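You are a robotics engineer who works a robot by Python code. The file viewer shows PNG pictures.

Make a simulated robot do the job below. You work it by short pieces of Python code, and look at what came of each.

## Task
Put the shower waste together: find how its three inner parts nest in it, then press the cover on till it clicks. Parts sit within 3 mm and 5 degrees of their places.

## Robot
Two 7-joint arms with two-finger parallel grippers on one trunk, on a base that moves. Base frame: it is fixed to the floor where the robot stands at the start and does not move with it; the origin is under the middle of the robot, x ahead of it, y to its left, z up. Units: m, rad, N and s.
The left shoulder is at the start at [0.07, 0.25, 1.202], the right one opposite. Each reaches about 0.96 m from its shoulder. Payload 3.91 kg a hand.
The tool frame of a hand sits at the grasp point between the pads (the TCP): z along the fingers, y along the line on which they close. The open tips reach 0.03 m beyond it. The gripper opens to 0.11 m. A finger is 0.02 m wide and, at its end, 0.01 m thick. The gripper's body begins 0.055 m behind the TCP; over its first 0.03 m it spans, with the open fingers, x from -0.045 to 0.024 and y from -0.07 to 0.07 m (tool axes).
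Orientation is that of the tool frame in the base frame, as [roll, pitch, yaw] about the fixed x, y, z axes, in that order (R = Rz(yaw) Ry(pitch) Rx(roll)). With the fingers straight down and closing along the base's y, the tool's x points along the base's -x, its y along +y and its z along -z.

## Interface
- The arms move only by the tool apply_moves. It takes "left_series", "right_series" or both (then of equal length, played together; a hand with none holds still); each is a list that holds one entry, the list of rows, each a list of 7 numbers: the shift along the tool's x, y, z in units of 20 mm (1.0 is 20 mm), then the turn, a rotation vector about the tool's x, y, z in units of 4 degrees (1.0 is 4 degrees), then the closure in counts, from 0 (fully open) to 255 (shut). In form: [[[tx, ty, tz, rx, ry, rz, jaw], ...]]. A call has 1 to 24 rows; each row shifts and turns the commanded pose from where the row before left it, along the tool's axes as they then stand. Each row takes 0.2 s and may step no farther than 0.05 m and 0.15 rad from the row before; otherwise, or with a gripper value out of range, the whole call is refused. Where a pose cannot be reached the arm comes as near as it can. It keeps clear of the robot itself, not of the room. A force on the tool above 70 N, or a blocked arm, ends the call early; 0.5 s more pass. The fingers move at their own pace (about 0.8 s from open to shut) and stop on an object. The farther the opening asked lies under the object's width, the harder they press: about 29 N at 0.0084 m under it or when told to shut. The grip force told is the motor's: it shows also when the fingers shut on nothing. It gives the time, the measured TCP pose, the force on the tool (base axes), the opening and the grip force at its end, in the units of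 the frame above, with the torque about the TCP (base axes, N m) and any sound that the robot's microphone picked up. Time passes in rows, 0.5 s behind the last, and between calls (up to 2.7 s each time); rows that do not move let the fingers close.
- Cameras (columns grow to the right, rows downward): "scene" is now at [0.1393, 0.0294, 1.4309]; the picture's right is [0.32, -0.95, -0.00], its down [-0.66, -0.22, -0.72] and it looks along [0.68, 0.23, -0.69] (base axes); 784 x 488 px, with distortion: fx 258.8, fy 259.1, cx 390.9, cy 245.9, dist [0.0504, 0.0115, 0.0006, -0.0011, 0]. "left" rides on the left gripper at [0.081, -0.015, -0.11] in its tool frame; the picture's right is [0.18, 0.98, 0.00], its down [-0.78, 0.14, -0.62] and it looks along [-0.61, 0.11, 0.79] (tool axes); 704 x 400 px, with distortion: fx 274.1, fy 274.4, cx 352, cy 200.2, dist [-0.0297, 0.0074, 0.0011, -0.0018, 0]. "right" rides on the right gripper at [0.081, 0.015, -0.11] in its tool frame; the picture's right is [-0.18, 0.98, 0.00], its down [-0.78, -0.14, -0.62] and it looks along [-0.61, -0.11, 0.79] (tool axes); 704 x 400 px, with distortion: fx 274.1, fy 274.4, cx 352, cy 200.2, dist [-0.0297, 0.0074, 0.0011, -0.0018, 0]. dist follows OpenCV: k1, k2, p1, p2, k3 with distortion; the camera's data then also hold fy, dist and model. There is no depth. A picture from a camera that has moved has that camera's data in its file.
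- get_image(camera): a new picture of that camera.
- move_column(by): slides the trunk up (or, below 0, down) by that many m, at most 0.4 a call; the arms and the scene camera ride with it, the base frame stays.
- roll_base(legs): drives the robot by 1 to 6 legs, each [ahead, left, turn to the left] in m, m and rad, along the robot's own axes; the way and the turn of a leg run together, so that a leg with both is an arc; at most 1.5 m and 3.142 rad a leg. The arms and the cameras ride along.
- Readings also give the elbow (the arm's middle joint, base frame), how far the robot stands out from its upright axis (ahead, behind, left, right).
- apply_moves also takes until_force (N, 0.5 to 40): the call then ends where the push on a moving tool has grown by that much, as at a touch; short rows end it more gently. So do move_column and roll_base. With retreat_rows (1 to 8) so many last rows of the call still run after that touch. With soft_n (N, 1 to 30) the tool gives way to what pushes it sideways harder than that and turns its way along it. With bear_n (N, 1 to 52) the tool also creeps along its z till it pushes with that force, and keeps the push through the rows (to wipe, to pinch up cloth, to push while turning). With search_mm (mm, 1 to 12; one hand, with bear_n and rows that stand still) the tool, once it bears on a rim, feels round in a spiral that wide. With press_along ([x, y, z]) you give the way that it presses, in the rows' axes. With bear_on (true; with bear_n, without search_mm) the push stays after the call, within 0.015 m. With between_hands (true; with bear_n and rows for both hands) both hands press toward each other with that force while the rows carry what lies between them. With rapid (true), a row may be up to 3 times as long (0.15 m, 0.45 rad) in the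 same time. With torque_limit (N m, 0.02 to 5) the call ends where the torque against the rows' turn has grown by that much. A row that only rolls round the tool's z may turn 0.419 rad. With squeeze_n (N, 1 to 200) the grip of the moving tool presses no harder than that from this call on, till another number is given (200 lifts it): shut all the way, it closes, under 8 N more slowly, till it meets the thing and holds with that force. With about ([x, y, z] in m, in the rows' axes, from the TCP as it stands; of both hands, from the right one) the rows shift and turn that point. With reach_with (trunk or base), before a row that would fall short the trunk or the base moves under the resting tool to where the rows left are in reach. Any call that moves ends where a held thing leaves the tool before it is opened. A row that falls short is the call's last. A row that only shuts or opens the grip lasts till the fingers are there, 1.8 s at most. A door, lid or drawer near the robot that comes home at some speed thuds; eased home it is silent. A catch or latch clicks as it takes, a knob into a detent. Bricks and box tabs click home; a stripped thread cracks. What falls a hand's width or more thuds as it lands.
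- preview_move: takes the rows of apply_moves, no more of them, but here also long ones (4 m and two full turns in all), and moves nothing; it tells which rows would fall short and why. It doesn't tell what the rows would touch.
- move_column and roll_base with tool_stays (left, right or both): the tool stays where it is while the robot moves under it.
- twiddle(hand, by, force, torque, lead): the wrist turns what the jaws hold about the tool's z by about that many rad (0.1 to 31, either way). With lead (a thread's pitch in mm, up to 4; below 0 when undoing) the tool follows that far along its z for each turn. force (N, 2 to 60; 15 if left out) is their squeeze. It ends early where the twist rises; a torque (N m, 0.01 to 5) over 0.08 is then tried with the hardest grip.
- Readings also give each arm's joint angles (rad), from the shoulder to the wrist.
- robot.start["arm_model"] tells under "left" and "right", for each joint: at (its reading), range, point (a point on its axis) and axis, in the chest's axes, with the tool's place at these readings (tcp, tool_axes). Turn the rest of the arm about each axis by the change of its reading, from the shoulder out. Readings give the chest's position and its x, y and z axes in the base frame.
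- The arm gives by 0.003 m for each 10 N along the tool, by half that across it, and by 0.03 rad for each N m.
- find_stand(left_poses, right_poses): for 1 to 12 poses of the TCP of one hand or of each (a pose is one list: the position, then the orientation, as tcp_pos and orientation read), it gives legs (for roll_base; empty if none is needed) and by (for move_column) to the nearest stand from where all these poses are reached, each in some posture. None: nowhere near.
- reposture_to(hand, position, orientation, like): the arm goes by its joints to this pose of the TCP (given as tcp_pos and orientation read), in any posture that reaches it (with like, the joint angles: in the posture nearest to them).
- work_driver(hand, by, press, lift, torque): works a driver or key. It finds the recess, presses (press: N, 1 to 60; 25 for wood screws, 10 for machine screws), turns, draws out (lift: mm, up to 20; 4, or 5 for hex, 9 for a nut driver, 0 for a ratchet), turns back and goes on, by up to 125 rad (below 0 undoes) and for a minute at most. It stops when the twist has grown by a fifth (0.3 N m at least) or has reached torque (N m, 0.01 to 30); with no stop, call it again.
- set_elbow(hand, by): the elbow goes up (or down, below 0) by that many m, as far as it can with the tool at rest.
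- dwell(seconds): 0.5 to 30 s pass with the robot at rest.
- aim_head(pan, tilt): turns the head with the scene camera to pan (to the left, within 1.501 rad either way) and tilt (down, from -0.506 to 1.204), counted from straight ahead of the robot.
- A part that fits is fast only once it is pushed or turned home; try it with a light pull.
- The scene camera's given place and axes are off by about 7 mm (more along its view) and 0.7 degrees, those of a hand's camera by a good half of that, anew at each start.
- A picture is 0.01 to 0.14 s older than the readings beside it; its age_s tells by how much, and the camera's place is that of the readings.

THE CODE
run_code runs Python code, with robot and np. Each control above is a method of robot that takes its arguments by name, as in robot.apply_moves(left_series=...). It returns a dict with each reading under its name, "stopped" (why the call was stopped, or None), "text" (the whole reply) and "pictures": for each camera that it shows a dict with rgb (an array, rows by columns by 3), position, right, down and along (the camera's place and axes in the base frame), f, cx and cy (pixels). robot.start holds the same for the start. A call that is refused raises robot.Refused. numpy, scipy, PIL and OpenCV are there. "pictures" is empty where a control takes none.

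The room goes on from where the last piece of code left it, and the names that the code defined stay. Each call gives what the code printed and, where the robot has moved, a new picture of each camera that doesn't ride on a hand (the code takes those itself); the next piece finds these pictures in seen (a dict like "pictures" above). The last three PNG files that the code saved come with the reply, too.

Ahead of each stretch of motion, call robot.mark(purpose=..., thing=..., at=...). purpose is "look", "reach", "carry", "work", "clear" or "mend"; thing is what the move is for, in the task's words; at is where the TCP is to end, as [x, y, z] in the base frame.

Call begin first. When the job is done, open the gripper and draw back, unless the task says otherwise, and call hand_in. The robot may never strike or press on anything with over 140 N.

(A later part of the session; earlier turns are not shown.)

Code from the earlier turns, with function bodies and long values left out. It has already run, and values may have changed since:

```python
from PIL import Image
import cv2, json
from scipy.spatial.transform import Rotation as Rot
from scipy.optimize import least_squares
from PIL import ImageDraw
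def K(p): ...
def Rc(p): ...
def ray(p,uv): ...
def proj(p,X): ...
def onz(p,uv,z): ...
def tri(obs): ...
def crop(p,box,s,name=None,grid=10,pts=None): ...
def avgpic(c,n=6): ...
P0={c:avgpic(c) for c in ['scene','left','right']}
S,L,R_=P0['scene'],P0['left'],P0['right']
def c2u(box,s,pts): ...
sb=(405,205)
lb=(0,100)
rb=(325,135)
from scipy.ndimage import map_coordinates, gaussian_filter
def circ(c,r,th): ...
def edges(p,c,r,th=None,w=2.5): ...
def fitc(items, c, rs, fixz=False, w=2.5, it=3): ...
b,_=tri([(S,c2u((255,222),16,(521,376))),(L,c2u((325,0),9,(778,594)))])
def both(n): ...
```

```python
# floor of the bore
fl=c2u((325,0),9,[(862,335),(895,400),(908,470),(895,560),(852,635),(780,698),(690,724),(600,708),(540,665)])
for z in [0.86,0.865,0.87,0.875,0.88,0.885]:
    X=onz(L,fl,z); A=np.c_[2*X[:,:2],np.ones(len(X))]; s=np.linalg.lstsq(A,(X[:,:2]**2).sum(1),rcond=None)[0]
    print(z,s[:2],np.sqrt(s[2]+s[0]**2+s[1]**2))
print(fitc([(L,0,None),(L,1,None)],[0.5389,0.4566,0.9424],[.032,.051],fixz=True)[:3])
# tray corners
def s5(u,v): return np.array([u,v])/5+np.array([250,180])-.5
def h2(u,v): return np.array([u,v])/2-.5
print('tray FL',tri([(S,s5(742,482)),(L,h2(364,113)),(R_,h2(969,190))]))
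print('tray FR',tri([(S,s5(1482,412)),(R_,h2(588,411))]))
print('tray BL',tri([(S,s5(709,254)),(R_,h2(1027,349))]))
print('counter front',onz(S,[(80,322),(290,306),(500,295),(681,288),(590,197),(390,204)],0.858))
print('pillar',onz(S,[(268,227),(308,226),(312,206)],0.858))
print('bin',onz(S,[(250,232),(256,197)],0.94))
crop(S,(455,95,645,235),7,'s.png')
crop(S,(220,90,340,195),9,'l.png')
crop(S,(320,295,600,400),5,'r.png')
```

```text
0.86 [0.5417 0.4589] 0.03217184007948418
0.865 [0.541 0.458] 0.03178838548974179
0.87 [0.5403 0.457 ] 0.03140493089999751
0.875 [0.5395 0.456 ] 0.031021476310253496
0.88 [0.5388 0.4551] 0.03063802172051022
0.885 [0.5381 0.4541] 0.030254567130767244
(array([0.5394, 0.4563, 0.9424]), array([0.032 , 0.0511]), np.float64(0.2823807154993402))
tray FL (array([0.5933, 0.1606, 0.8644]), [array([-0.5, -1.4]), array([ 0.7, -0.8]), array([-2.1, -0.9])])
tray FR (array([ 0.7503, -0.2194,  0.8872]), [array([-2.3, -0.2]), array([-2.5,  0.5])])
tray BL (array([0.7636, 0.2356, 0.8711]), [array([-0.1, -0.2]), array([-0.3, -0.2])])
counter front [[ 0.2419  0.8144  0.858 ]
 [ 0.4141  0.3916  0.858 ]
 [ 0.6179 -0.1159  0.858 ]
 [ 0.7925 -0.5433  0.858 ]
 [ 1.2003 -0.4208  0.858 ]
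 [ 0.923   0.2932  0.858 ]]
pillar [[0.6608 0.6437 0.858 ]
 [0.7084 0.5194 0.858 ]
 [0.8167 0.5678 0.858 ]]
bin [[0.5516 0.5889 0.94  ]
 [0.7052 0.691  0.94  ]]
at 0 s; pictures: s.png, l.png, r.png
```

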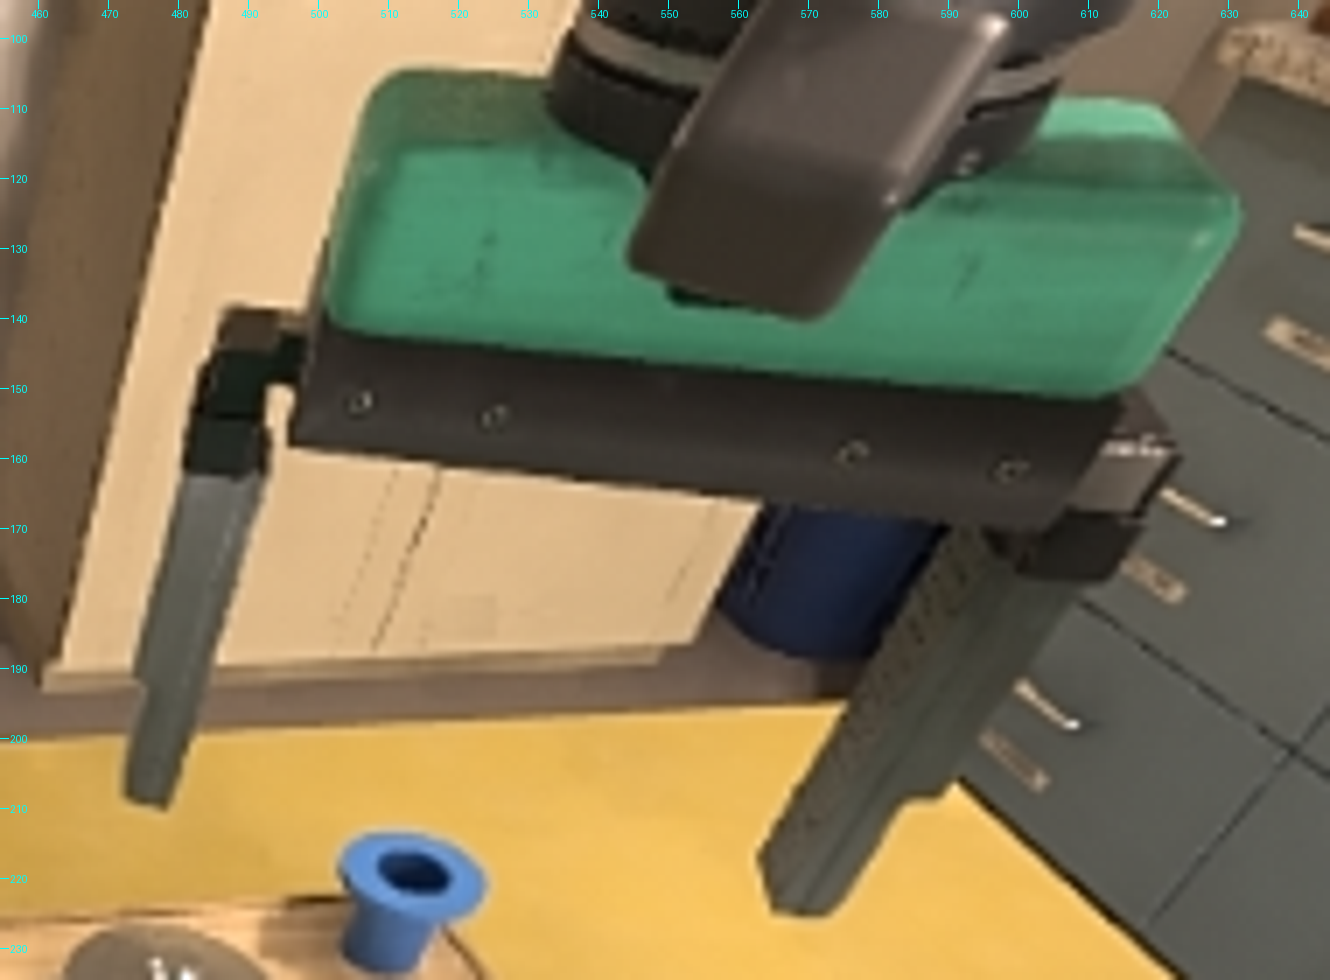

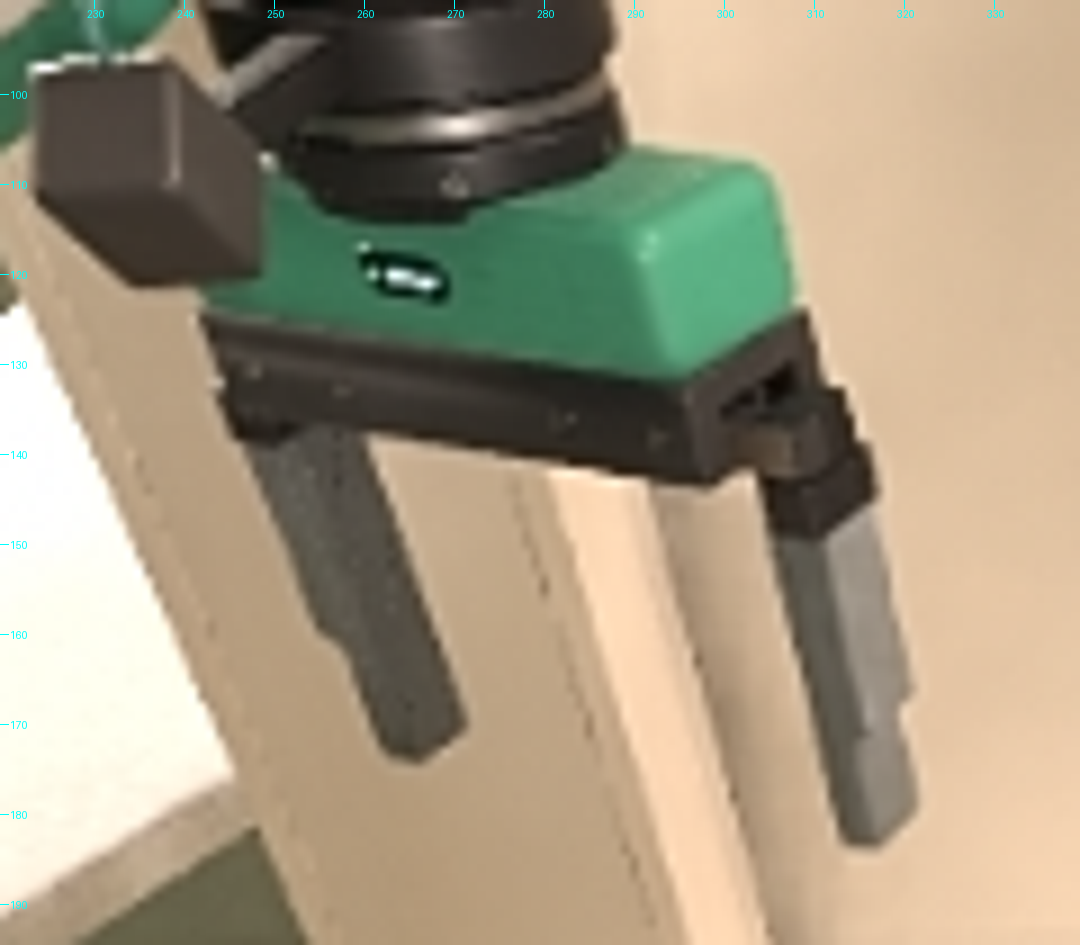

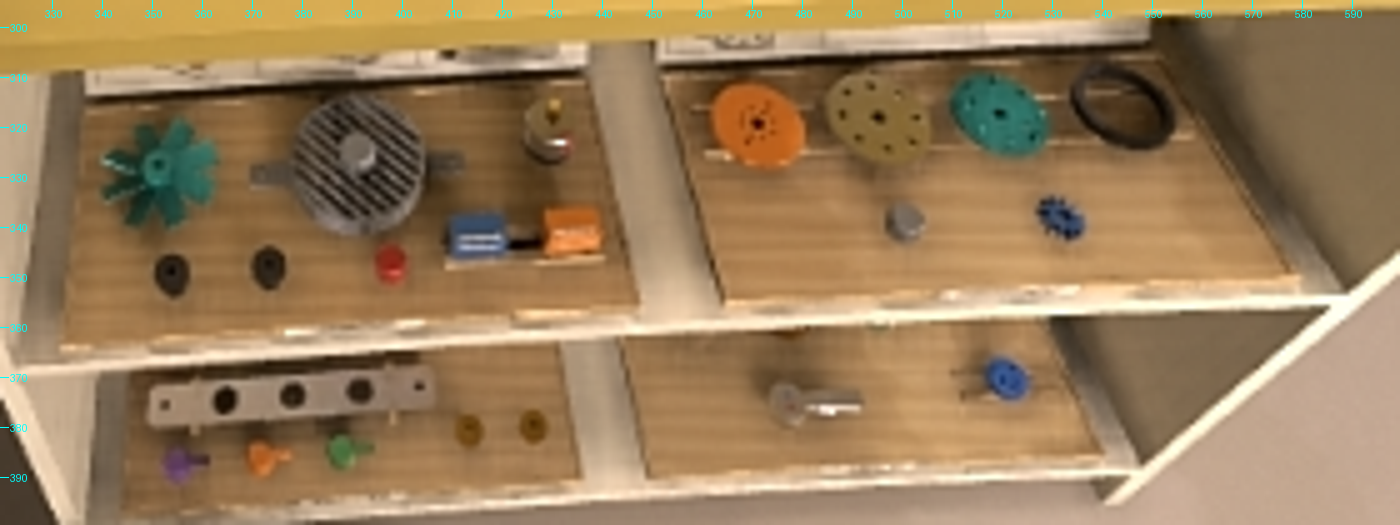

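```python
yaw=0.381
ori=[np.pi,0,np.pi+yaw]
pts=[[0.5394,0.4563,0.97],[0.5394,0.4563,1.07],[0.7096,0.1122,0.94],[0.8911,-0.1344,0.935],[0.8911,-0.1344,1.05],[0.7881,0.1183,0.92],[0.8024,-0.036,0.92]]
print(robot.find_stand(right_poses=[p+ori for p in pts])['text'])
AM=robot.start['arm_model']['right']
def fk(q):
    R=np.eye(3);t=np.zeros(3);pts_=[]
    for i in range(7):
        a=np.array(AM['axis'][i]);a/=np.linalg.norm(a);p=np.array(AM['point'][i])
        pts_.append(R@p+t)
        Ri=Rot.from_rotvec(a*(q[i]-AM['at'][i])).as_matrix()
        t=t+R@(p-Ri@p);R=R@Ri
    return R@np.array(AM['tcp'])+t,R@np.array(AM['tool_axes']).T,np.array(pts_)
lo,hi=np.array(AM['range']).T
def ik(pos,Rm,q0):
    def f(q):
        p,R,_=fk(q); return np.r_[(p-pos)*100,Rot.from_matrix(R@Rm.T).as_rotvec()*30,(q-q0)*.1]
    s=least_squares(f,np.clip(q0,lo+1e-3,hi-1e-3),bounds=(lo,hi)); return s.x,np.linalg.norm(s.fun[:6])
Rz=lambda a:Rot.from_euler('z',a).as_matrix()
base=np.array([0.085,0.11,1.2014])
for p in pts:
    pc=Rz(-yaw)@(np.array(p)-base)
    q,e=ik(pc,np.diag([-1.,1,-1]),np.array(AM['at']))
    print(pc,q,round(e,3),'elbow',fk(q)[2][3])
```

```text
legs: [[0.15, 0.15, 0.0], [0.0, 0.0, 0.262]]
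by: 0.0
[ 0.5506  0.1525 -0.2314] [ 1.6295 -0.0749 -1.7658  1.3217 -1.4597  1.3944 -1.7611] 0.0 elbow [ 0.4622 -0.2018  0.0213]
[ 0.5506  0.1525 -0.1314] [ 1.7665 -0.0659 -1.6769  1.3158 -1.3478  1.5087 -1.7777] 0.0 elbow [ 0.4557 -0.2052  0.0771]
[ 0.5806 -0.2302 -0.2614] [ 1.6123  0.781  -1.8189  1.7644 -1.5812  1.3534 -2.1612] 0.0 elbow [ 0.3631 -0.5192  0.0086]
[ 0.6574 -0.5266 -0.2664] [ 1.5783  0.9996 -1.8048  1.2043 -1.4843  1.3638 -2.9466] 0.001 elbow [ 0.2981 -0.5774 -0.0021]
[ 0.6574 -0.5266 -0.1514] [ 1.7452  1.013  -1.7576  1.221  -1.4714  1.5702 -2.9425] 0.001 elbow [ 0.2909 -0.5804  0.0368]
[ 0.6558 -0.2537 -0.2814] [ 1.5711  0.6921 -1.817   1.4734 -1.544   1.3295 -2.364 ] 0.0 elbow [ 0.3858 -0.4917 -0.0035]
[ 0.6117 -0.4023 -0.2814] [ 1.5897  0.9989 -1.8405  1.5668 -1.5579  1.3207 -2.577 ] 0.0 elbow [ 0.2982 -0.5773 -0.0001]
at 0 s; pictures: scene
```

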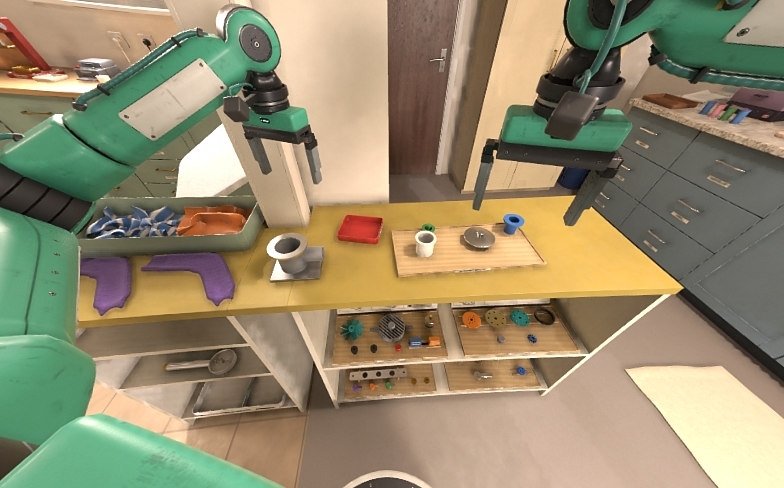

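```python
robot.mark(purpose='reach',thing='white cup (first inner part)',at=[0.555,0.25,1.219])
r=robot.roll_base(legs=[[0.093,0.092,0.378]])
print(r['text'])
P1={c:avgpic(c) for c in ['scene','left','right']}
crop(P1['left'],(0,0,704,400),2,'l.png',grid=50)
crop(P1['right'],(0,0,704,400),2,'r.png',grid=50)
```

```text
clock: 2.2
left_tcp_pos: [0.4519, 0.6784, 1.1694]
left_orientation: [-3.14, 0.0, -2.765]
left_wrist_force: [-0.6, -0.2, -0.1]
left_moment: [0.01, -0.01, -0.01]
left_gripper_width: 0.11
left_finger_force: 0.2
left_joint angles: [1.536, 1.044, -1.094, 1.723, 1.623, -2.012, 0.686]
left_elbow: [0.1237, 0.7577, 1.2053]
right_tcp_pos: [0.5541, 0.25, 1.2199]
right_orientation: [-3.141, -0.003, -2.765]
right_wrist_force: [0.0, 0.5, -0.4]
right_moment: [0.0, 0.0, 0.02]
right_gripper_width: 0.11
right_finger_force: 0.1
right_joint angles: [1.986, 0.436, -1.517, 1.784, -1.152, 1.71, -1.756]
right_elbow: [0.6016, -0.1153, 1.3495]
trunk travel left (down, up): [-0.637, 0.303]
robot x, y, heading: [0.076, 0.111, 0.378]
stands out: [0.621, 0.29, 0.669, 0.465]
chest position: [0.0773, 0.1085, 1.2006]
chest axes: [[0.9296, 0.3685, -0.0037], [-0.3685, 0.9296, -0.0007], [0.0032, 0.002, 1.0]]
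head pan, tilt: [0.321, 0.763]
at 2 s; pictures: scene, l.png, r.png
```

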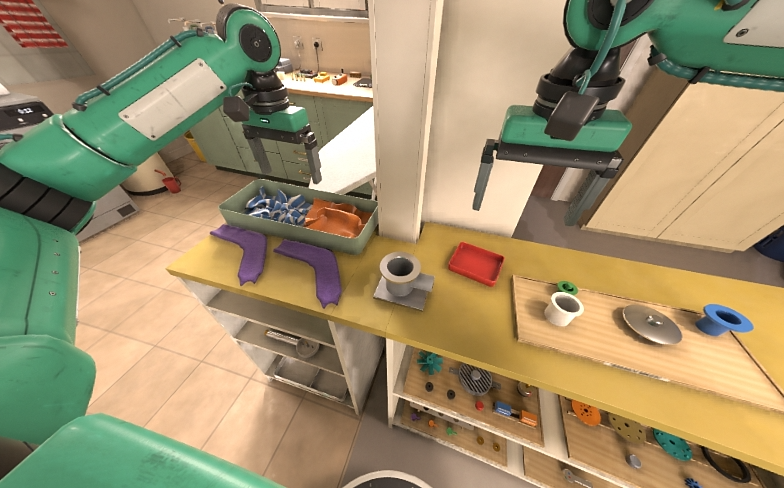

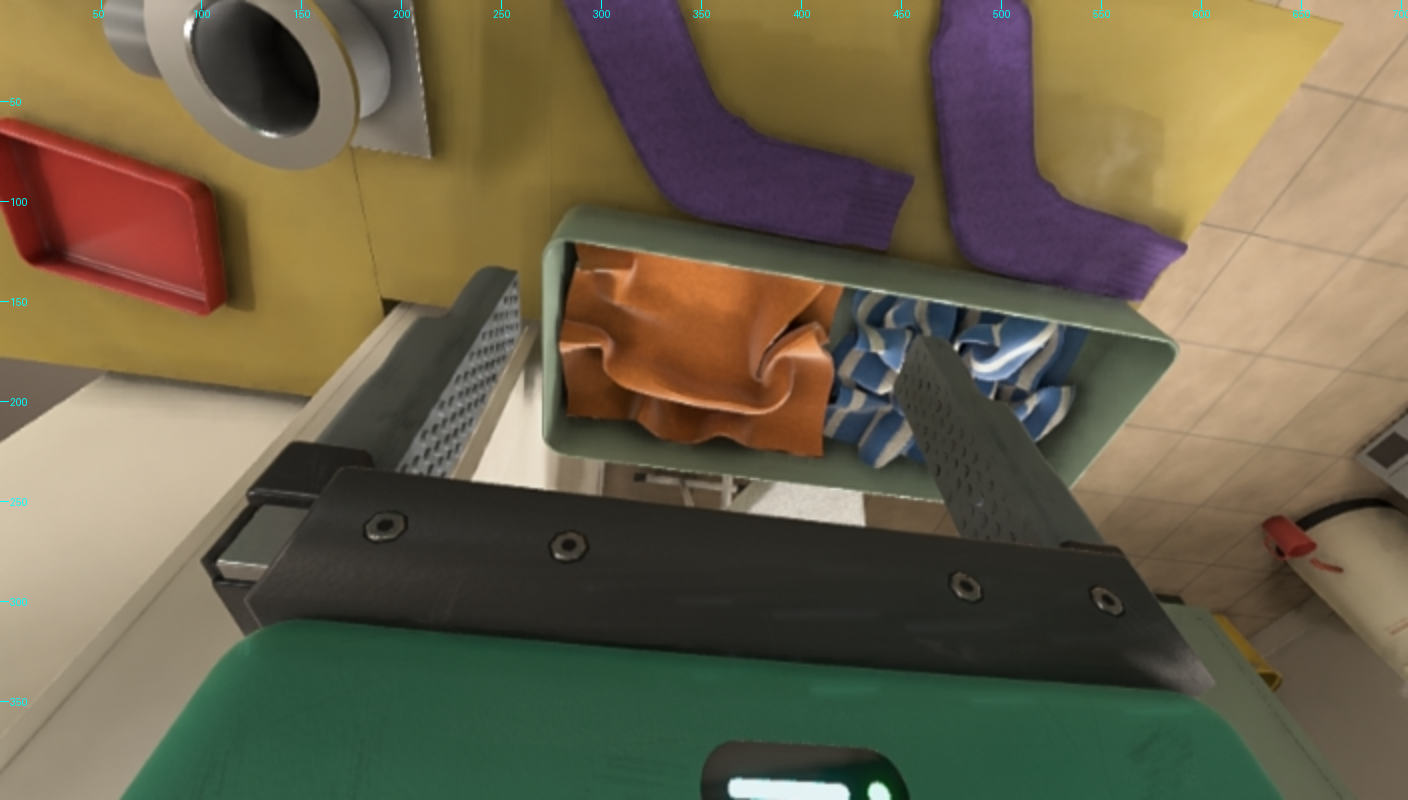

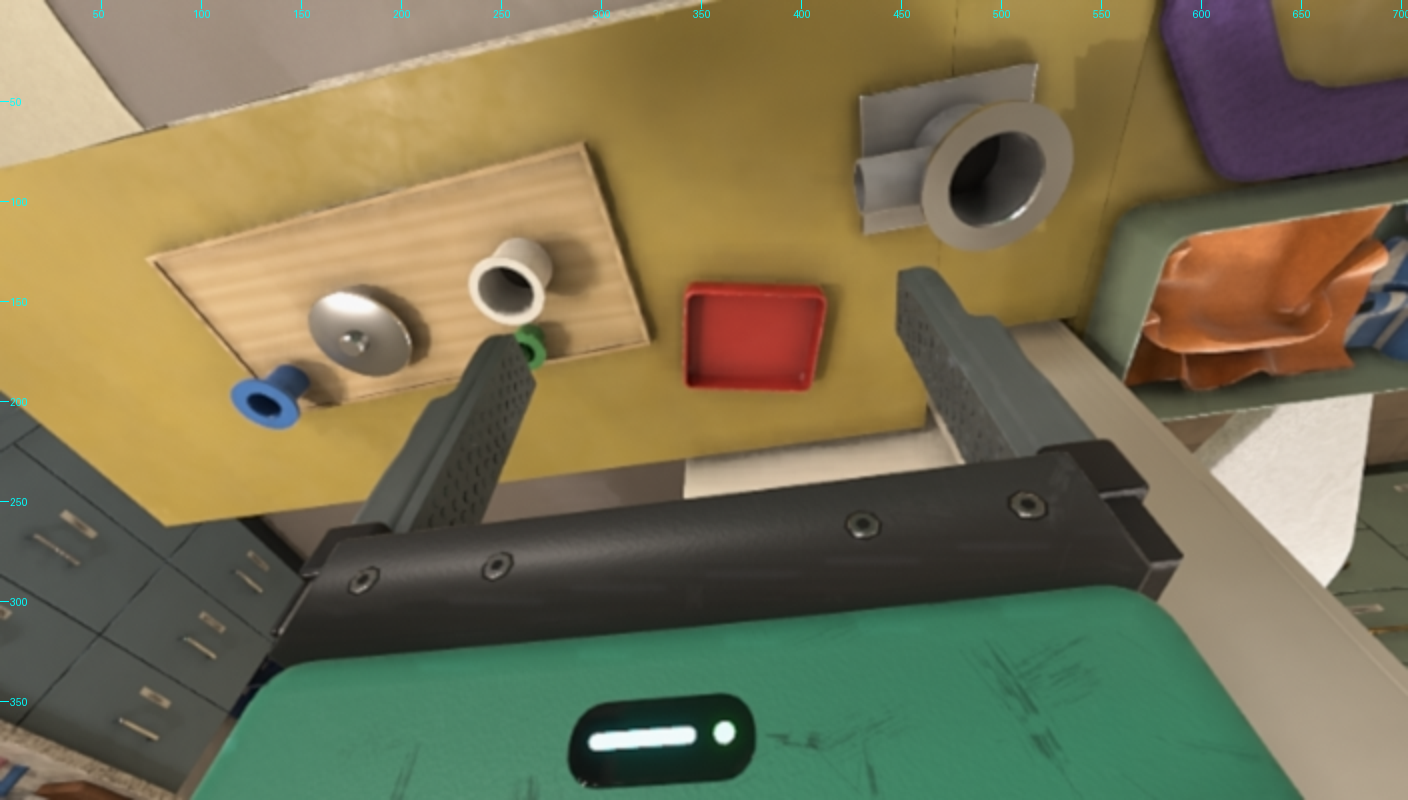

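```python
def Rdown(y): return Rot.from_euler('xyz',[np.pi,0,np.pi+y]).as_matrix()
def pose(r,h='right'): return np.array(r[h+'_tcp_pos']),Rot.from_euler('xyz',r[h+'_orientation']).as_matrix()
def jaw(w): return float(np.clip(round((1-w/0.11)*255),0,255))
def look(c='right',n=6):
    rs=[robot.get_image(camera=c) for _ in range(n)]
    p=dict(rs[-1]['pictures'][c]); p['rgb']=np.mean([q['pictures'][c]['rgb'].astype(float) for q in rs],0).round().astype(np.uint8)
    p['cam']=c
    return p
print(robot.get_image(camera='right')['text'])
def mkrows(p0,R0,ps,Rs,js):
    rows=[]
    for p,R,j in zip(ps,Rs,js):
        rows.append([float(v) for v in np.r_[R0.T@(p-p0)/0.02,Rot.from_matrix(R0.T@R).as_rotvec()/np.radians(4),j]])
        p0,R0=p,R
    return rows
def path(ctrl,step=0.04,nmin=2,blend=0.04):
    # polyline with rounded corners, eased in and out
    ctrl=[np.array(c,float) for c in ctrl]; pts=[ctrl[0]]
    for a,b,c in zip(ctrl[:-2],ctrl[1:-1],ctrl[2:]):
        la,lc=np.linalg.norm(a-b),np.linalg.norm(c-b)
        A=b+(a-b)/la*min(blend,la*.5);C=b+(c-b)/lc*min(blend,lc*.5)
        for t in np.linspace(0,1,12): pts.append((1-t)**2*A+2*t*(1-t)*b+t*t*C)
    pts.append(ctrl[-1]);pts=np.array(pts)
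    s=np.r_[0,np.cumsum(np.linalg.norm(np.diff(pts,axis=0),axis=1))]
    n=max(nmin,int(np.ceil(s[-1]*1.5/step)))
    t=np.arange(1,n+1)/n; e=3*t**2-2*t**3
    return np.stack([np.interp(e*s[-1],s,pts[:,k]) for k in range(3)],1),e
def plan(way,Rg,j0,j1=None,step=0.04,nmin=2,blend=0.04,start=None):
    p0,R0=start if start is not None else pose(last)
    ps,e=path([p0]+list(way),step,nmin,blend)
    rv=Rot.from_matrix(R0.T@Rg).as_rotvec()
    Rs=[R0@Rot.from_rotvec(rv*k).as_matrix() for k in e]
    js=[round(j0+((j0 if j1 is None else j1)-j0)*k) for k in e]
    return mkrows(p0,R0,ps,Rs,js)
def show(r):
    for l in r['text'].split('\n'):
        if not l.startswith(('left_','trunk','stands','head','chest axes','right_elbow')): print(l)
def run(rows,**kw):
    global last
    last=robot.apply_moves(right_series=[rows],**kw); show(last); return last
last=r
YAW=0.25
W=np.array([0.7096,0.1122,0.9224])
print('white from right',fitc([(P1['right'],0,None),(P1['right'],1,None),(L,0,None),(L,1,None),(P1['scene'],0,None),(S,0,None)],W,[.0234,.031],w=3)[:3])
rows=plan([[W[0],W[1],1.04],[W[0],W[1],0.985]],Rdown(YAW),0,jaw(0.086),step=0.045)
print(len(rows)); print(robot.preview_move(right_series=[rows])['text'])
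```

```text
taken
white from right (array([0.7074, 0.1137, 0.9245]), array([0.0231, 0.0306]), np.float64(0.4933660485945064))
11
every row is in reach
at 2 s; pictures: scene
```

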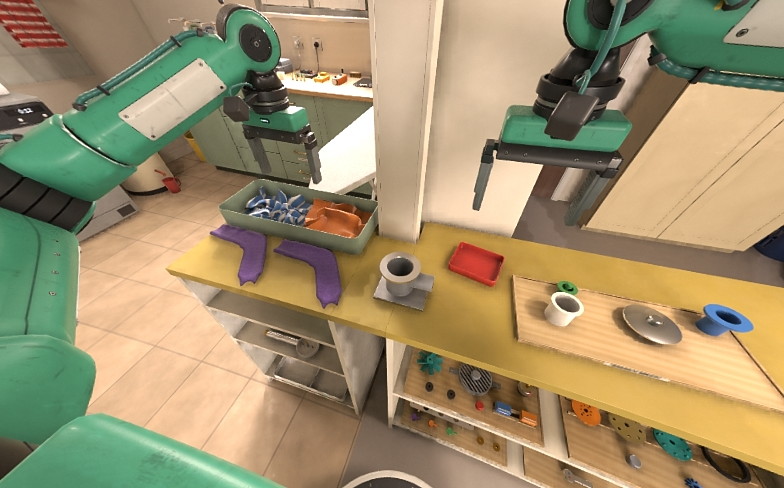

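```python
LOG=[]
def snap(tag):
    p=look('right'); p['tcp'],p['R']=pose(last); p['w']=last['right_gripper_width']; p['tag']=tag; LOG.append(p); return p
P1['right']['tcp'],P1['right']['R']=pose(last)
P0['right']['tcp'],P0['right']['R']=pose(robot.start)
W=np.array([0.7085,0.113,0.9235])
robot.mark(purpose='reach',thing='white cup (first inner part)',at=[W[0],W[1],0.945])
rows=plan([[W[0],W[1],1.04],[W[0],W[1],0.985]],Rdown(YAW),0,jaw(0.086),step=0.045)
run(rows)
A1=snap('overwhite')
crop(A1,(0,0,704,400),2,'r.png',grid=50)
for p in (P0['right'],P1['right'],A1):
    print(p['R'].T@(p['position']-p['tcp']),(Rc(p)@p['R']).ravel())
```

```text
clock: 5.4
right_tcp_pos: [0.7079, 0.1118, 0.9862]
right_orientation: [-3.139, 0.004, -2.888]
right_wrist_force: [-0.2, -0.6, 0.6]
right_moment: [-0.01, -0.03, -0.03]
right_gripper_width: 0.0859
right_finger_force: 0.1
right_joint angles: [1.653, 0.796, -1.74, 1.777, -1.543, 1.449, -2.044]
right joints allow a turn about the tool's z of: [5.061, -0.873]
robot x, y, heading: [0.076, 0.1109, 0.378]
chest position: [0.0775, 0.1095, 1.2007]
[ 0.0815  0.0151 -0.1126] [-0.181   0.9835 -0.0023 -0.7748 -0.1441 -0.6156 -0.6057 -0.1095  0.7881]
[ 0.0808  0.0145 -0.1102] [-0.1787  0.9839  0.0015 -0.7745 -0.1397 -0.6169 -0.6069 -0.1115  0.787 ]
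[ 0.0808  0.0155 -0.11  ] [-0.177   0.9842 -0.0005 -0.7761 -0.1398 -0.6149 -0.6053 -0.1084  0.7886]
at 5 s; pictures: scene, r.png
```

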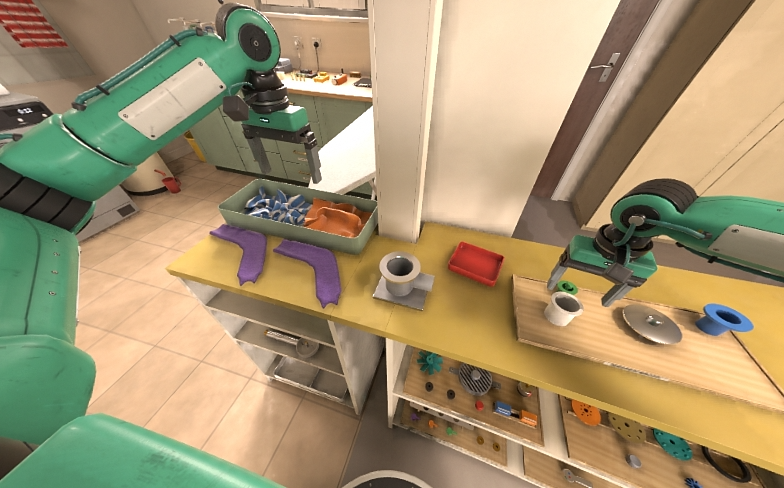

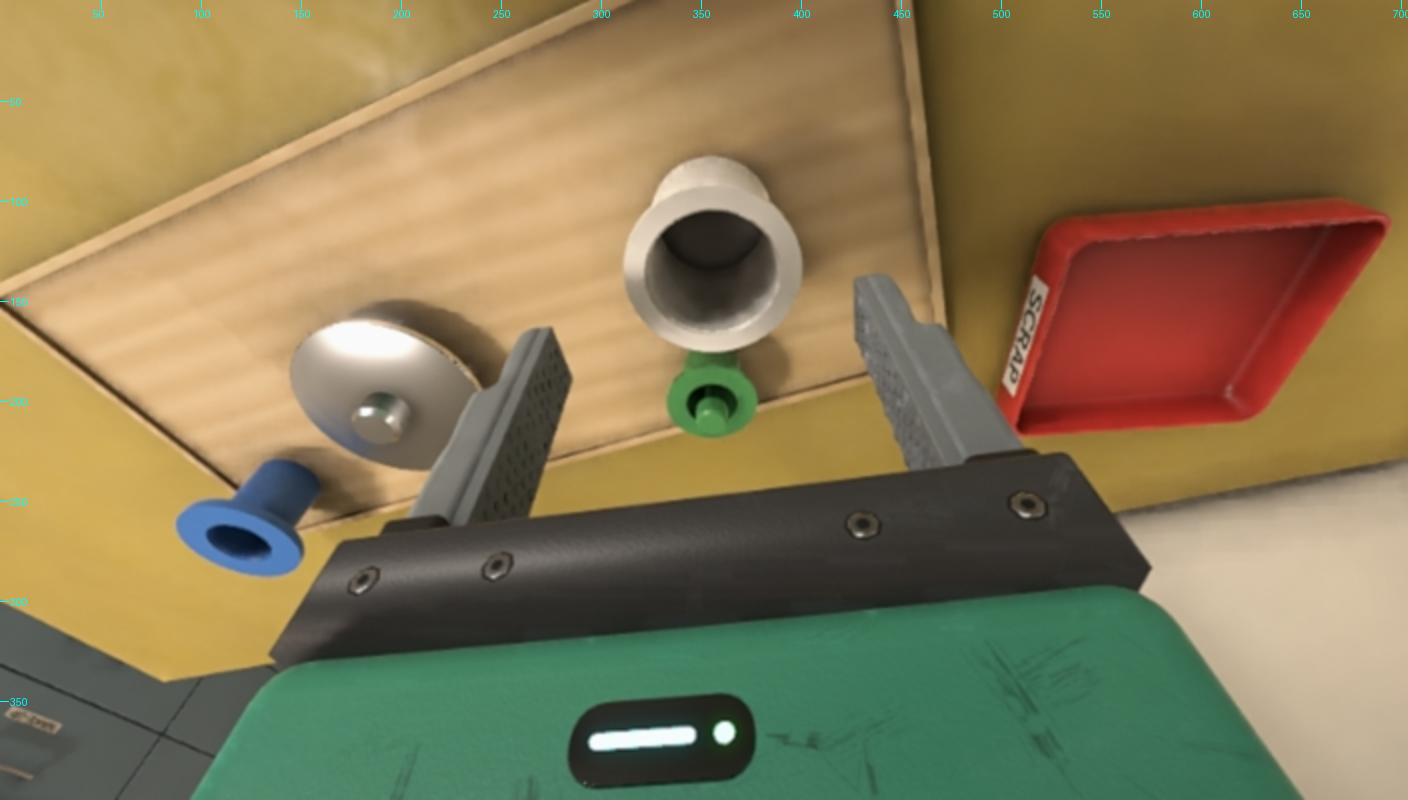

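```python
CAMR=Rot.from_matrix(np.mean([Rc(p)@p['R'] for p in (P0['right'],P1['right'],A1)],0)).as_matrix()
CAMT=np.array([0.081,0.015,-0.11])
def toolpic(p,R=None,T=None):
    R=CAMR if R is None else R; T=CAMT if T is None else T
    q=dict(p);q['position']=T;q['right'],q['down'],q['along']=R;return q
def fingerpts(w):
    o=[]
    for s in (-1,1):
        for x in (-.01,.01):
            for z in np.arange(-0.03,0.0301,0.005): o.append([x,s*w/2,z])
        o.append([.01,s*(w/2+.01),.03])
    return np.array(o)
crop(A1,(200,120,520,270),5,'r.png',pts=proj(toolpic(A1),fingerpts(0.0859)))
c,rs,e,E=fitc([(A1,0,None),(A1,1,None)],[0.7085,0.113,0.9235],[.0232,.0308],fixz=True,w=6,it=4);print(c,rs,e)
crop(A1,(295,65,420,225),7,'l.png',pts=np.concatenate([x[2] for x in E]))
crop(A1,(80,140,260,295),7,'s.png')
```

```text
[0.706  0.1151 0.9235] [0.022  0.0305] 0.3691206368396639
at 5 s; pictures: r.png, l.png, s.png
```

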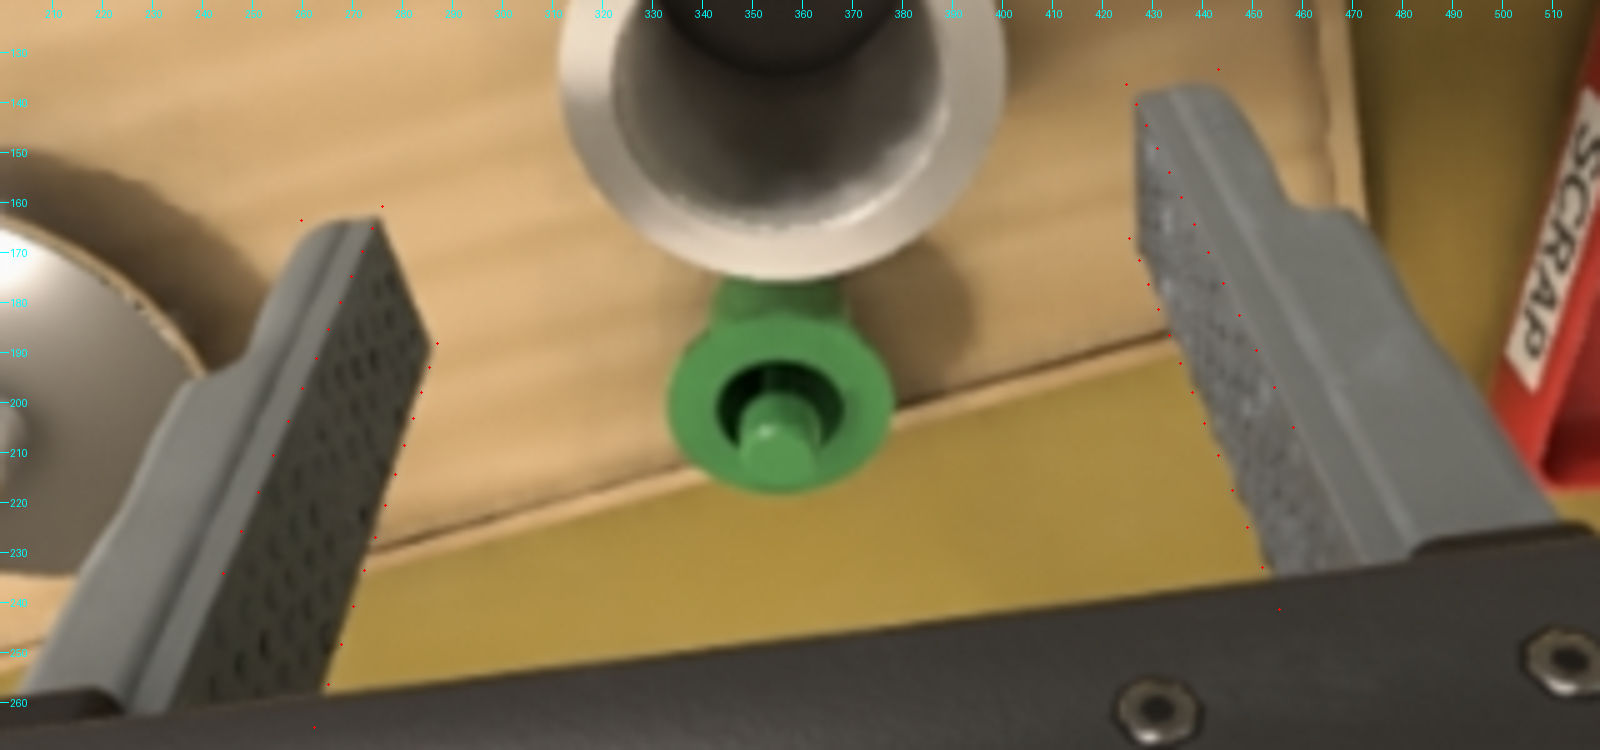

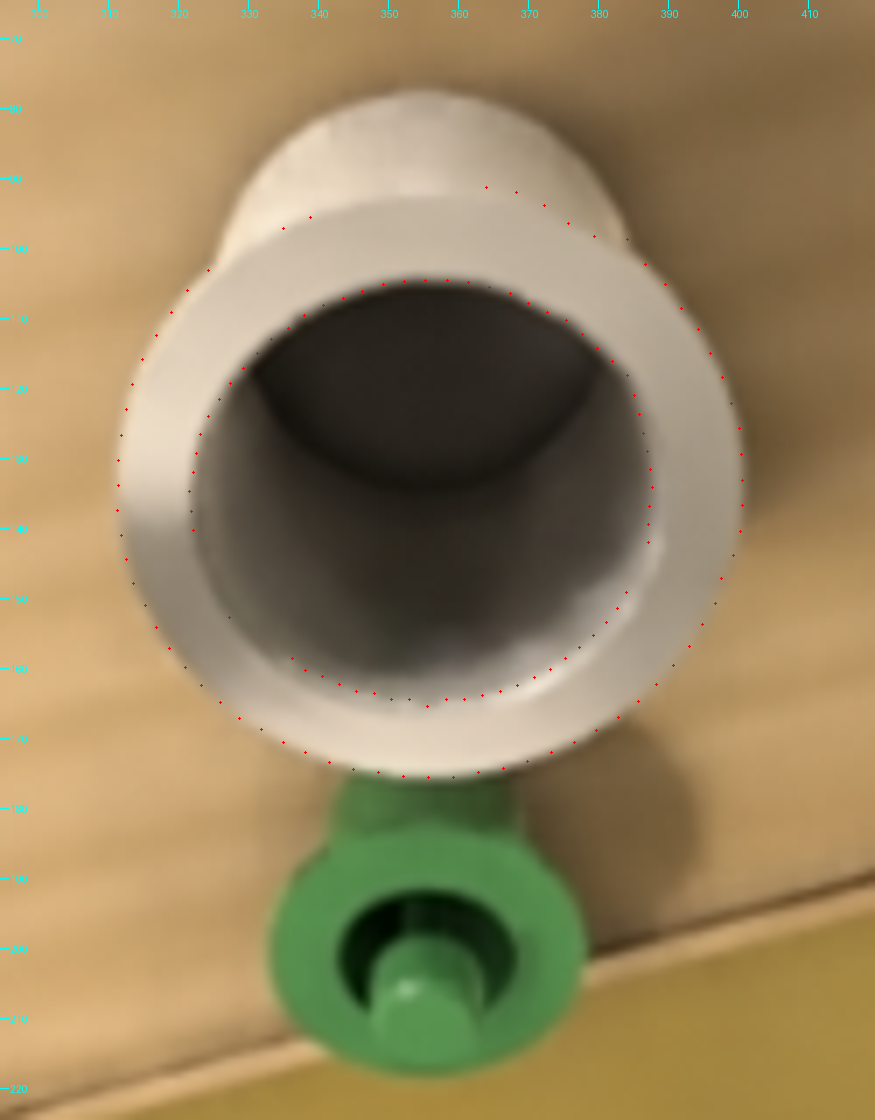

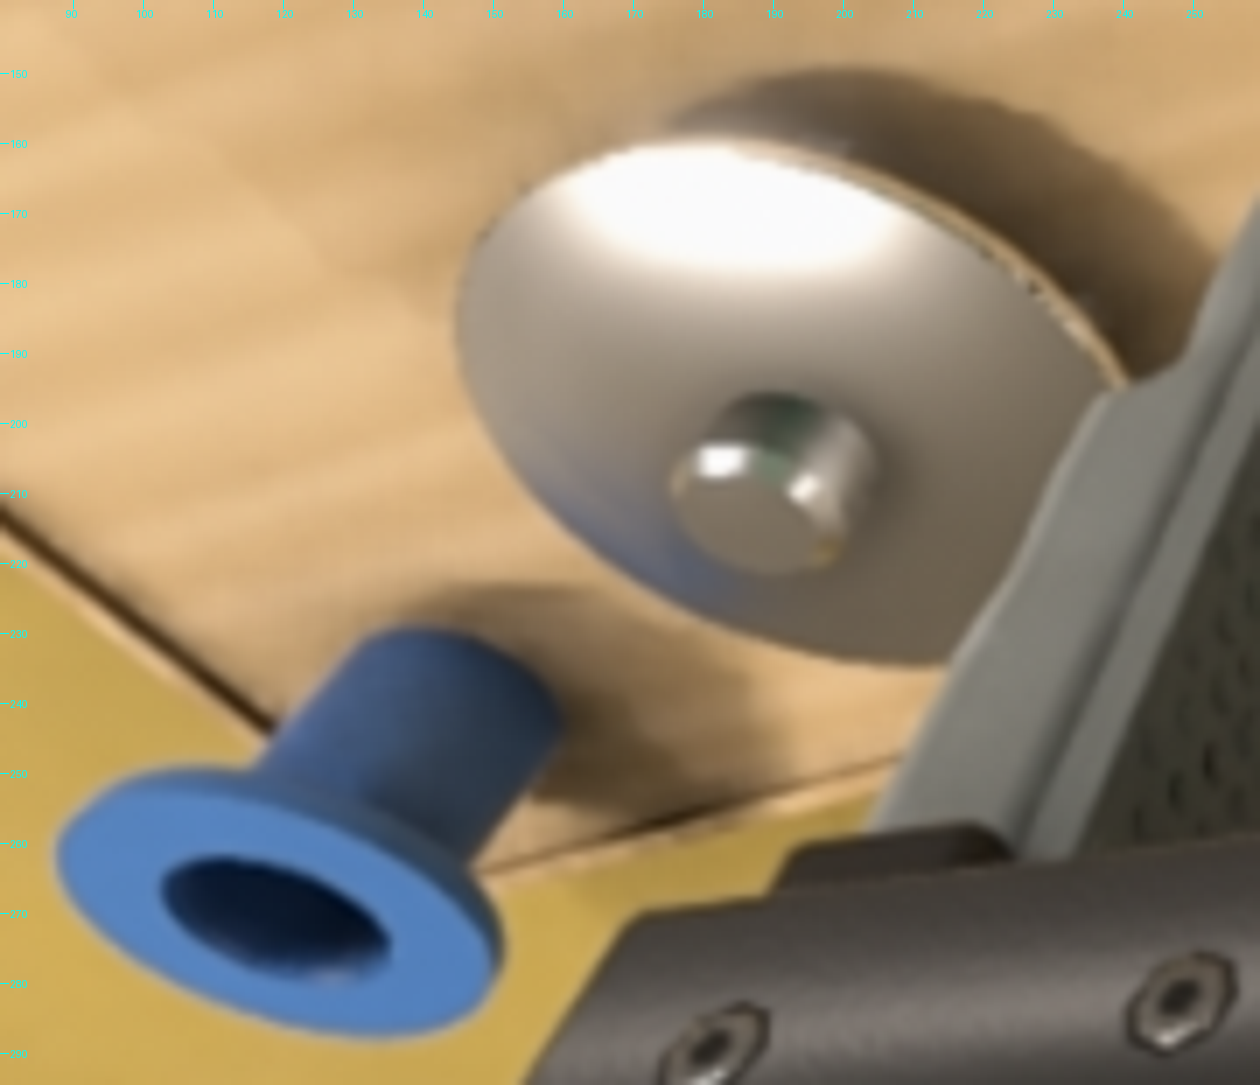

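```python
def arc(p,c,side,half=100,n=50):
    a=np.arctan2(c[1]-p['position'][1],c[0]-p['position'][0])+(0 if side=='far' else np.pi)
    return a+np.radians(np.linspace(-half,half,n))
def corr(p,d,e=np.zeros(6)):
    # d: mount correction in camera axes ; e: picture pose noise in base axes
    q=dict(p);R=Rc(p);R=Rot.from_matrix(R).as_matrix()
    q['position']=p['position']+R.T@d[:3]+e[:3]
    q['right'],q['down'],q['along']=Rot.from_rotvec(d[3:]).as_matrix()@R@Rot.from_rotvec(e[3:]).as_matrix()
    return q
def maskfingers(p,e,w):
    q=toolpic(p); keep=np.ones(len(e),bool)
    for s in (-1,1):
        for (z0,z1,t) in ((-.05,.03,.01),(-.05,.006,.015)):
            X=[[x,s*y,z] for x in(-.0105,.0105) for y in (w/2,w/2+t) for z in (z0,z1)]
            h=cv2.convexHull(proj(q,X).astype(np.float32))
            keep&=np.array([cv2.pointPolygonTest(h,(float(u),float(v)),True)<-2.5 for u,v in e],bool)
    keep&=e[:,1]<(271-(e[:,0]-170)*45/363-3)
    keep&=(e[:,1]>2)&(e[:,0]>2)&(e[:,0]<701)
    return e[keep]
def cfit(p,e,z):
    X=onz(p,e,z)[:,:2];A=np.c_[2*X,np.ones(len(X))];s=np.linalg.lstsq(A,(X**2).sum(1),rcond=None)[0]
    x0=np.r_[s[:2],np.sqrt(s[2]+s[0]**2+s[1]**2)]
    s=least_squares(lambda x:(np.linalg.norm(X-x[:2],axis=1)-x[2])*1000,x0,loss='soft_l1',f_scale=.15,x_scale=.001)
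    return s.x,s.fun
def getedges(p,c,r,side,half=100,w=4,fw=None):
    c=np.array(c,float)
    for ww in (w,w*.6,1.5):
        e=edges(p,c,r,arc(p,c,side,half),ww)
        if fw: e=maskfingers(p,e,fw)
        X=onz(p,e,c[2])[:,:2]
        s=least_squares(lambda x:np.r_[(np.linalg.norm(X-x[:2],axis=1)-x[2])*1000,(x[2]-r)*2000],np.r_[c[:2],r],loss='soft_l1',f_scale=.2,x_scale=.001)
        c[:2]=s.x[:2];r=s.x[2]
    return e[abs(s.fun[:-1])<max(.3,3*np.median(abs(s.fun)))]
P0['right']['w']=P1['right']['w']=0.11
OBJ={'white':([0.7065,0.1148,0.9235],.0305,.0225),'blue':([0.889,-0.132,0.915],.031,.0152),'green':([0.786,0.120,0.896],.0212,.0115),'cover':([0.801,-0.035,0.890],.049,None),'body':([0.5385,0.4566,0.9424],.051,.032)}
PICS={'P0':P0['right'],'P1':P1['right'],'A1':A1}
OBS=[]
def addobs(pn,on,inner=True,w=4):
    p=PICS[pn];c,ro,ri=OBJ[on]
    e=getedges(p,c,ro,'far',95,w,p['w']);OBS.append((pn,on,0,e))
    if inner and ri:
        x,_=cfit(p,e,c[2])
        e=getedges(p,[x[0],x[1],c[2]],ri,'near',90,2,p['w']);OBS.append((pn,on,1,e))
for pn,on in [('P0','cover'),('P0','green'),('P1','white'),('P1','blue'),('P1','cover'),('P1','body'),('A1','white'),('A1','blue'),('A1','green'),('A1','cover')]:
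    addobs(pn,on,w=3 if pn!='A1' else 4)
FING=[(0.0859,[.01,-1,.03],c2u((200,120),5,(380,215))),(0.0859,[-.01,-1,.03],c2u((200,120),5,(433,349))),(0.0859,[.01,1,.03],c2u((200,120),5,(1134,92))),(0.0859,[-.01,1,.03],c2u((200,120),5,(1137,246)))]
def BA():
    on=list(OBJ);pn=list(PICS)
    x0=np.r_[np.zeros(6),np.zeros(6*len(pn)),np.concatenate([np.r_[OBJ[o][0],OBJ[o][1],OBJ[o][2] or 0] for o in on])]
    def un(x): return x[:6],x[6:6+6*len(pn)].reshape(-1,6),x[6+6*len(pn):].reshape(-1,5)
    def f(x):
        d,es,ob=un(x);o=[d/np.array([.002,.002,.004,.005,.005,.005]),(es/np.array([.0004]*3+[.0012]*3)).ravel(),(x-x0)[6+6*len(pn):]/.02]
        Q={n:corr(PICS[n],d,e) for n,e in zip(pn,es)}
        for n,m,j,e in OBS:
            q=Q[n];b=ob[on.index(m)];X=onz(q,e,b[2]);sc=q['f']/np.linalg.norm(b[:3]-q['position'])
            o.append((np.linalg.norm(X[:,:2]-b[:2],axis=1)-b[3+j])*sc/.5)
        q=corr(toolpic(A1),d)
        for w,X,uv in FING: o.append((proj(q,[X[0],X[1]*w/2,X[2]])[0]-uv)/.7)
        return np.concatenate(o)
    s=least_squares(f,x0,x_scale=.001);d,es,ob=un(s.x)
    sd=np.sqrt(np.diag(np.linalg.inv(s.jac.T@s.jac)))
    print('d',d,'sd',sd[:6],'rms',np.sqrt(np.mean(s.fun**2)));print(es)
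    for m,b,k in zip(on,ob,un(sd)[2]): print(m,b,k)
    print('fing',s.fun[-2*len(FING):]*.7)
    return d,dict(zip(pn,es)),dict(zip(on,ob))
D,ES,OB=BA()
crop(P1['right'],(100,30,560,230),3,'l.png',pts=np.concatenate([o[3] for o in OBS if o[0]=='P1']),grid=50)
crop(A1,(80,60,420,300),4,'r.png',pts=np.concatenate([o[3] for o in OBS if o[0]=='A1']),grid=50)
def camtool(p):
    R=Rot.from_matrix(Rc(p)).as_matrix().T@CAMR; return p['position']-R@CAMT,R
print(camtool(A1)[0],Rot.from_matrix(camtool(A1)[1]).as_euler('xyz'))
```

```text
Traceback (most recent call last):
  File "code11", line 41, in addobs
    e=getedges(p,c,ro,'far',95,w,p['w']);OBS.append((pn,on,0,e))
  File "code11", line 31, in getedges
    X=onz(p,e,c[2])[:,:2]
      ~~~^^^^^^^^^^
  File "code2", line 18, in onz
    d=ray(p,uv); t=(z-p['position'][2])/d[:,2]
  File "code2", line 9, in ray
    n=cv2.undistortPoints(uv,K(p),np.array(p['dist'])).reshape(-1,2)
      ~~~~~~~~~~~~~~~~~~~^^^^^^^^^^^^^^^^^^^^^^^^^^^^^
cv2.error: OpenCV(4.12.0) /io/opencv/modules/calib3d/src/undistort.dispatch.cpp:347: error: (-215:Assertion failed) CV_IS_MAT(_src) && CV_IS_MAT(_dst) && (_src->rows == 1 || _src->cols == 1) && (_dst->rows == 1 || _dst->cols == 1) && _src->cols + _src->rows - 1 == _dst->rows + _dst->cols - 1 && (CV_MAT_TYPE(_src->type) == CV_32FC2 || CV_MAT_TYPE(_src->type) == CV_64FC2) && (CV_MAT_TYPE(_dst->type) == CV_32FC2 || CV_MAT_TYPE(_dst->type) == CV_64FC2) in function 'cvUndistortPointsInternal'
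at 5 s; pictures: none, as the robot has not moved
```

```python
BODYPOLY=np.array([[168,271],[533,226],[590,278],[704,400],[90,400],[135,328]],np.float32)
def maskfingers(p,e,w):
    q=toolpic(p); keep=np.ones(len(e),bool); hs=[BODYPOLY]
    for s in (-1,1):
        for (z0,z1,t) in ((-.05,.03,.01),(-.05,.006,.015)):
            X=[[x,s*y,z] for x in(-.0105,.0105) for y in (w/2,w/2+t) for z in (z0,z1)]
            hs.append(cv2.convexHull(proj(q,X).astype(np.float32)))
    for h in hs: keep&=np.array([cv2.pointPolygonTest(h,(float(u),float(v)),True)<-2.5 for u,v in e],bool)
    keep&=(e[:,1]>2)&(e[:,0]>2)&(e[:,0]<701)
    return e[keep]
OBS=[]
for pn,on in [('P0','cover'),('P0','green'),('P1','white'),('P1','blue'),('P1','cover'),('P1','body'),('A1','white'),('A1','blue'),('A1','green'),('A1','cover')]:
    addobs(pn,on,w=3 if pn!='A1' else 4)
print([(o[0],o[1],len(o[3])) for o in OBS])
FING=[(0.0859,[.01,-1,.03],c2u((200,120),5,(380,215))),(0.0859,[-.01,-1,.03],c2u((200,120),5,(433,349))),(0.0859,[.01,1,.03],c2u((200,120),5,(1134,92))),(0.0859,[-.01,1,.03],c2u((200,120),5,(1137,246)))]
def BA():
    on=list(OBJ);pn=list(PICS)
    x0=np.r_[np.zeros(6),np.zeros(6*len(pn)),np.concatenate([np.r_[OBJ[o][0],OBJ[o][1],OBJ[o][2] or 0] for o in on])]
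    def un(x): return x[:6],x[6:6+6*len(pn)].reshape(-1,6),x[6+6*len(pn):].reshape(-1,5)
    def f(x):
        d,es,ob=un(x);o=[d/np.array([.002,.002,.004,.005,.005,.005]),(es/np.array([.0004]*3+[.0012]*3)).ravel(),(x-x0)[6+6*len(pn):]/.02]
        Q={n:corr(PICS[n],d,e) for n,e in zip(pn,es)}
        for n,m,j,e in OBS:
            q=Q[n];b=ob[on.index(m)];X=onz(q,e,b[2]);sc=q['f']/np.linalg.norm(b[:3]-q['position'])
            o.append((np.linalg.norm(X[:,:2]-b[:2],axis=1)-b[3+j])*sc/.5)
        q=corr(toolpic(A1),d)
        for w,X,uv in FING: o.append((proj(q,[X[0],X[1]*w/2,X[2]])[0]-uv)/.7)
        return np.concatenate(o)
    s=least_squares(f,x0,x_scale=.001);d,es,ob=un(s.x)
    sd=np.sqrt(np.diag(np.linalg.inv(s.jac.T@s.jac)))
    print('d',d,'sd',sd[:6],'rms',np.sqrt(np.mean(s.fun**2)));print(es)
    for m,b,k in zip(on,ob,un(sd)[2]): print(m,b,k)
    print('fing',s.fun[-2*len(FING):]*.7)
    return d,dict(zip(pn,es)),dict(zip(on,ob))
D,ES,OB=BA()
crop(P1['right'],(100,30,560,230),3,'l.png',pts=np.concatenate([o[3] for o in OBS if o[0]=='P1']),grid=50)
crop(A1,(80,60,420,300),4,'r.png',pts=np.concatenate([o[3] for o in OBS if o[0]=='A1']),grid=50)
def camtool(p):
    R=Rot.from_matrix(Rc(p)).as_matrix().T@CAMR; return p['position']-R@CAMT,R
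print(camtool(A1)[0],Rot.from_matrix(camtool(A1)[1]).as_euler('xyz'))
```

```text
[('P0', 'cover', 49), ('P0', 'green', 27), ('P0', 'green', 29), ('P1', 'white', 45), ('P1', 'white', 45), ('P1', 'blue', 44), ('P1', 'blue', 50), ('P1', 'cover', 46), ('P1', 'body', 45), ('P1', 'body', 50), ('A1', 'white', 49), ('A1', 'white', 50), ('A1', 'blue', 49), ('A1', 'blue', 44), ('A1', 'green', 45), ('A1', 'green', 50), ('A1', 'cover', 24)]
d [-0.0003 -0.0011  0.002   0.     -0.0009  0.0018] sd [0.0004 0.0004 0.0007 0.0017 0.0019 0.0021] rms 0.40289069265710586
[[ 0.      0.0001  0.      0.0003  0.0004 -0.0009]
 [-0.0001  0.0001 -0.0001 -0.0001 -0.0002 -0.0011]
 [ 0.0001 -0.0002  0.     -0.0001 -0.0003  0.0019]]
white [0.7064 0.1145 0.9225 0.0301 0.0224] [0.0007 0.0005 0.0011 0.0002 0.0001]
blue [ 0.8831 -0.125   0.913   0.0298  0.0154] [0.0014 0.0012 0.0014 0.0002 0.0002]
green [0.7807 0.1208 0.898  0.0204 0.0115] [0.0022 0.0006 0.0028 0.0003 0.0002]
cover [ 0.8014 -0.0337  0.8864  0.0457  0.    ] [0.0012 0.001  0.0014 0.0003 0.02  ]
body [0.5419 0.4521 0.9404 0.0501 0.0321] [0.0031 0.0096 0.0171 0.0022 0.0014]
fing [-0.1382 -0.4339  0.3729  0.4765 -0.0947 -0.1644 -0.1711  0.0946]
[0.7078 0.1125 0.9861] [-3.1392  0.0029 -2.886 ]
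at 5 s; pictures: l.png, r.png
```

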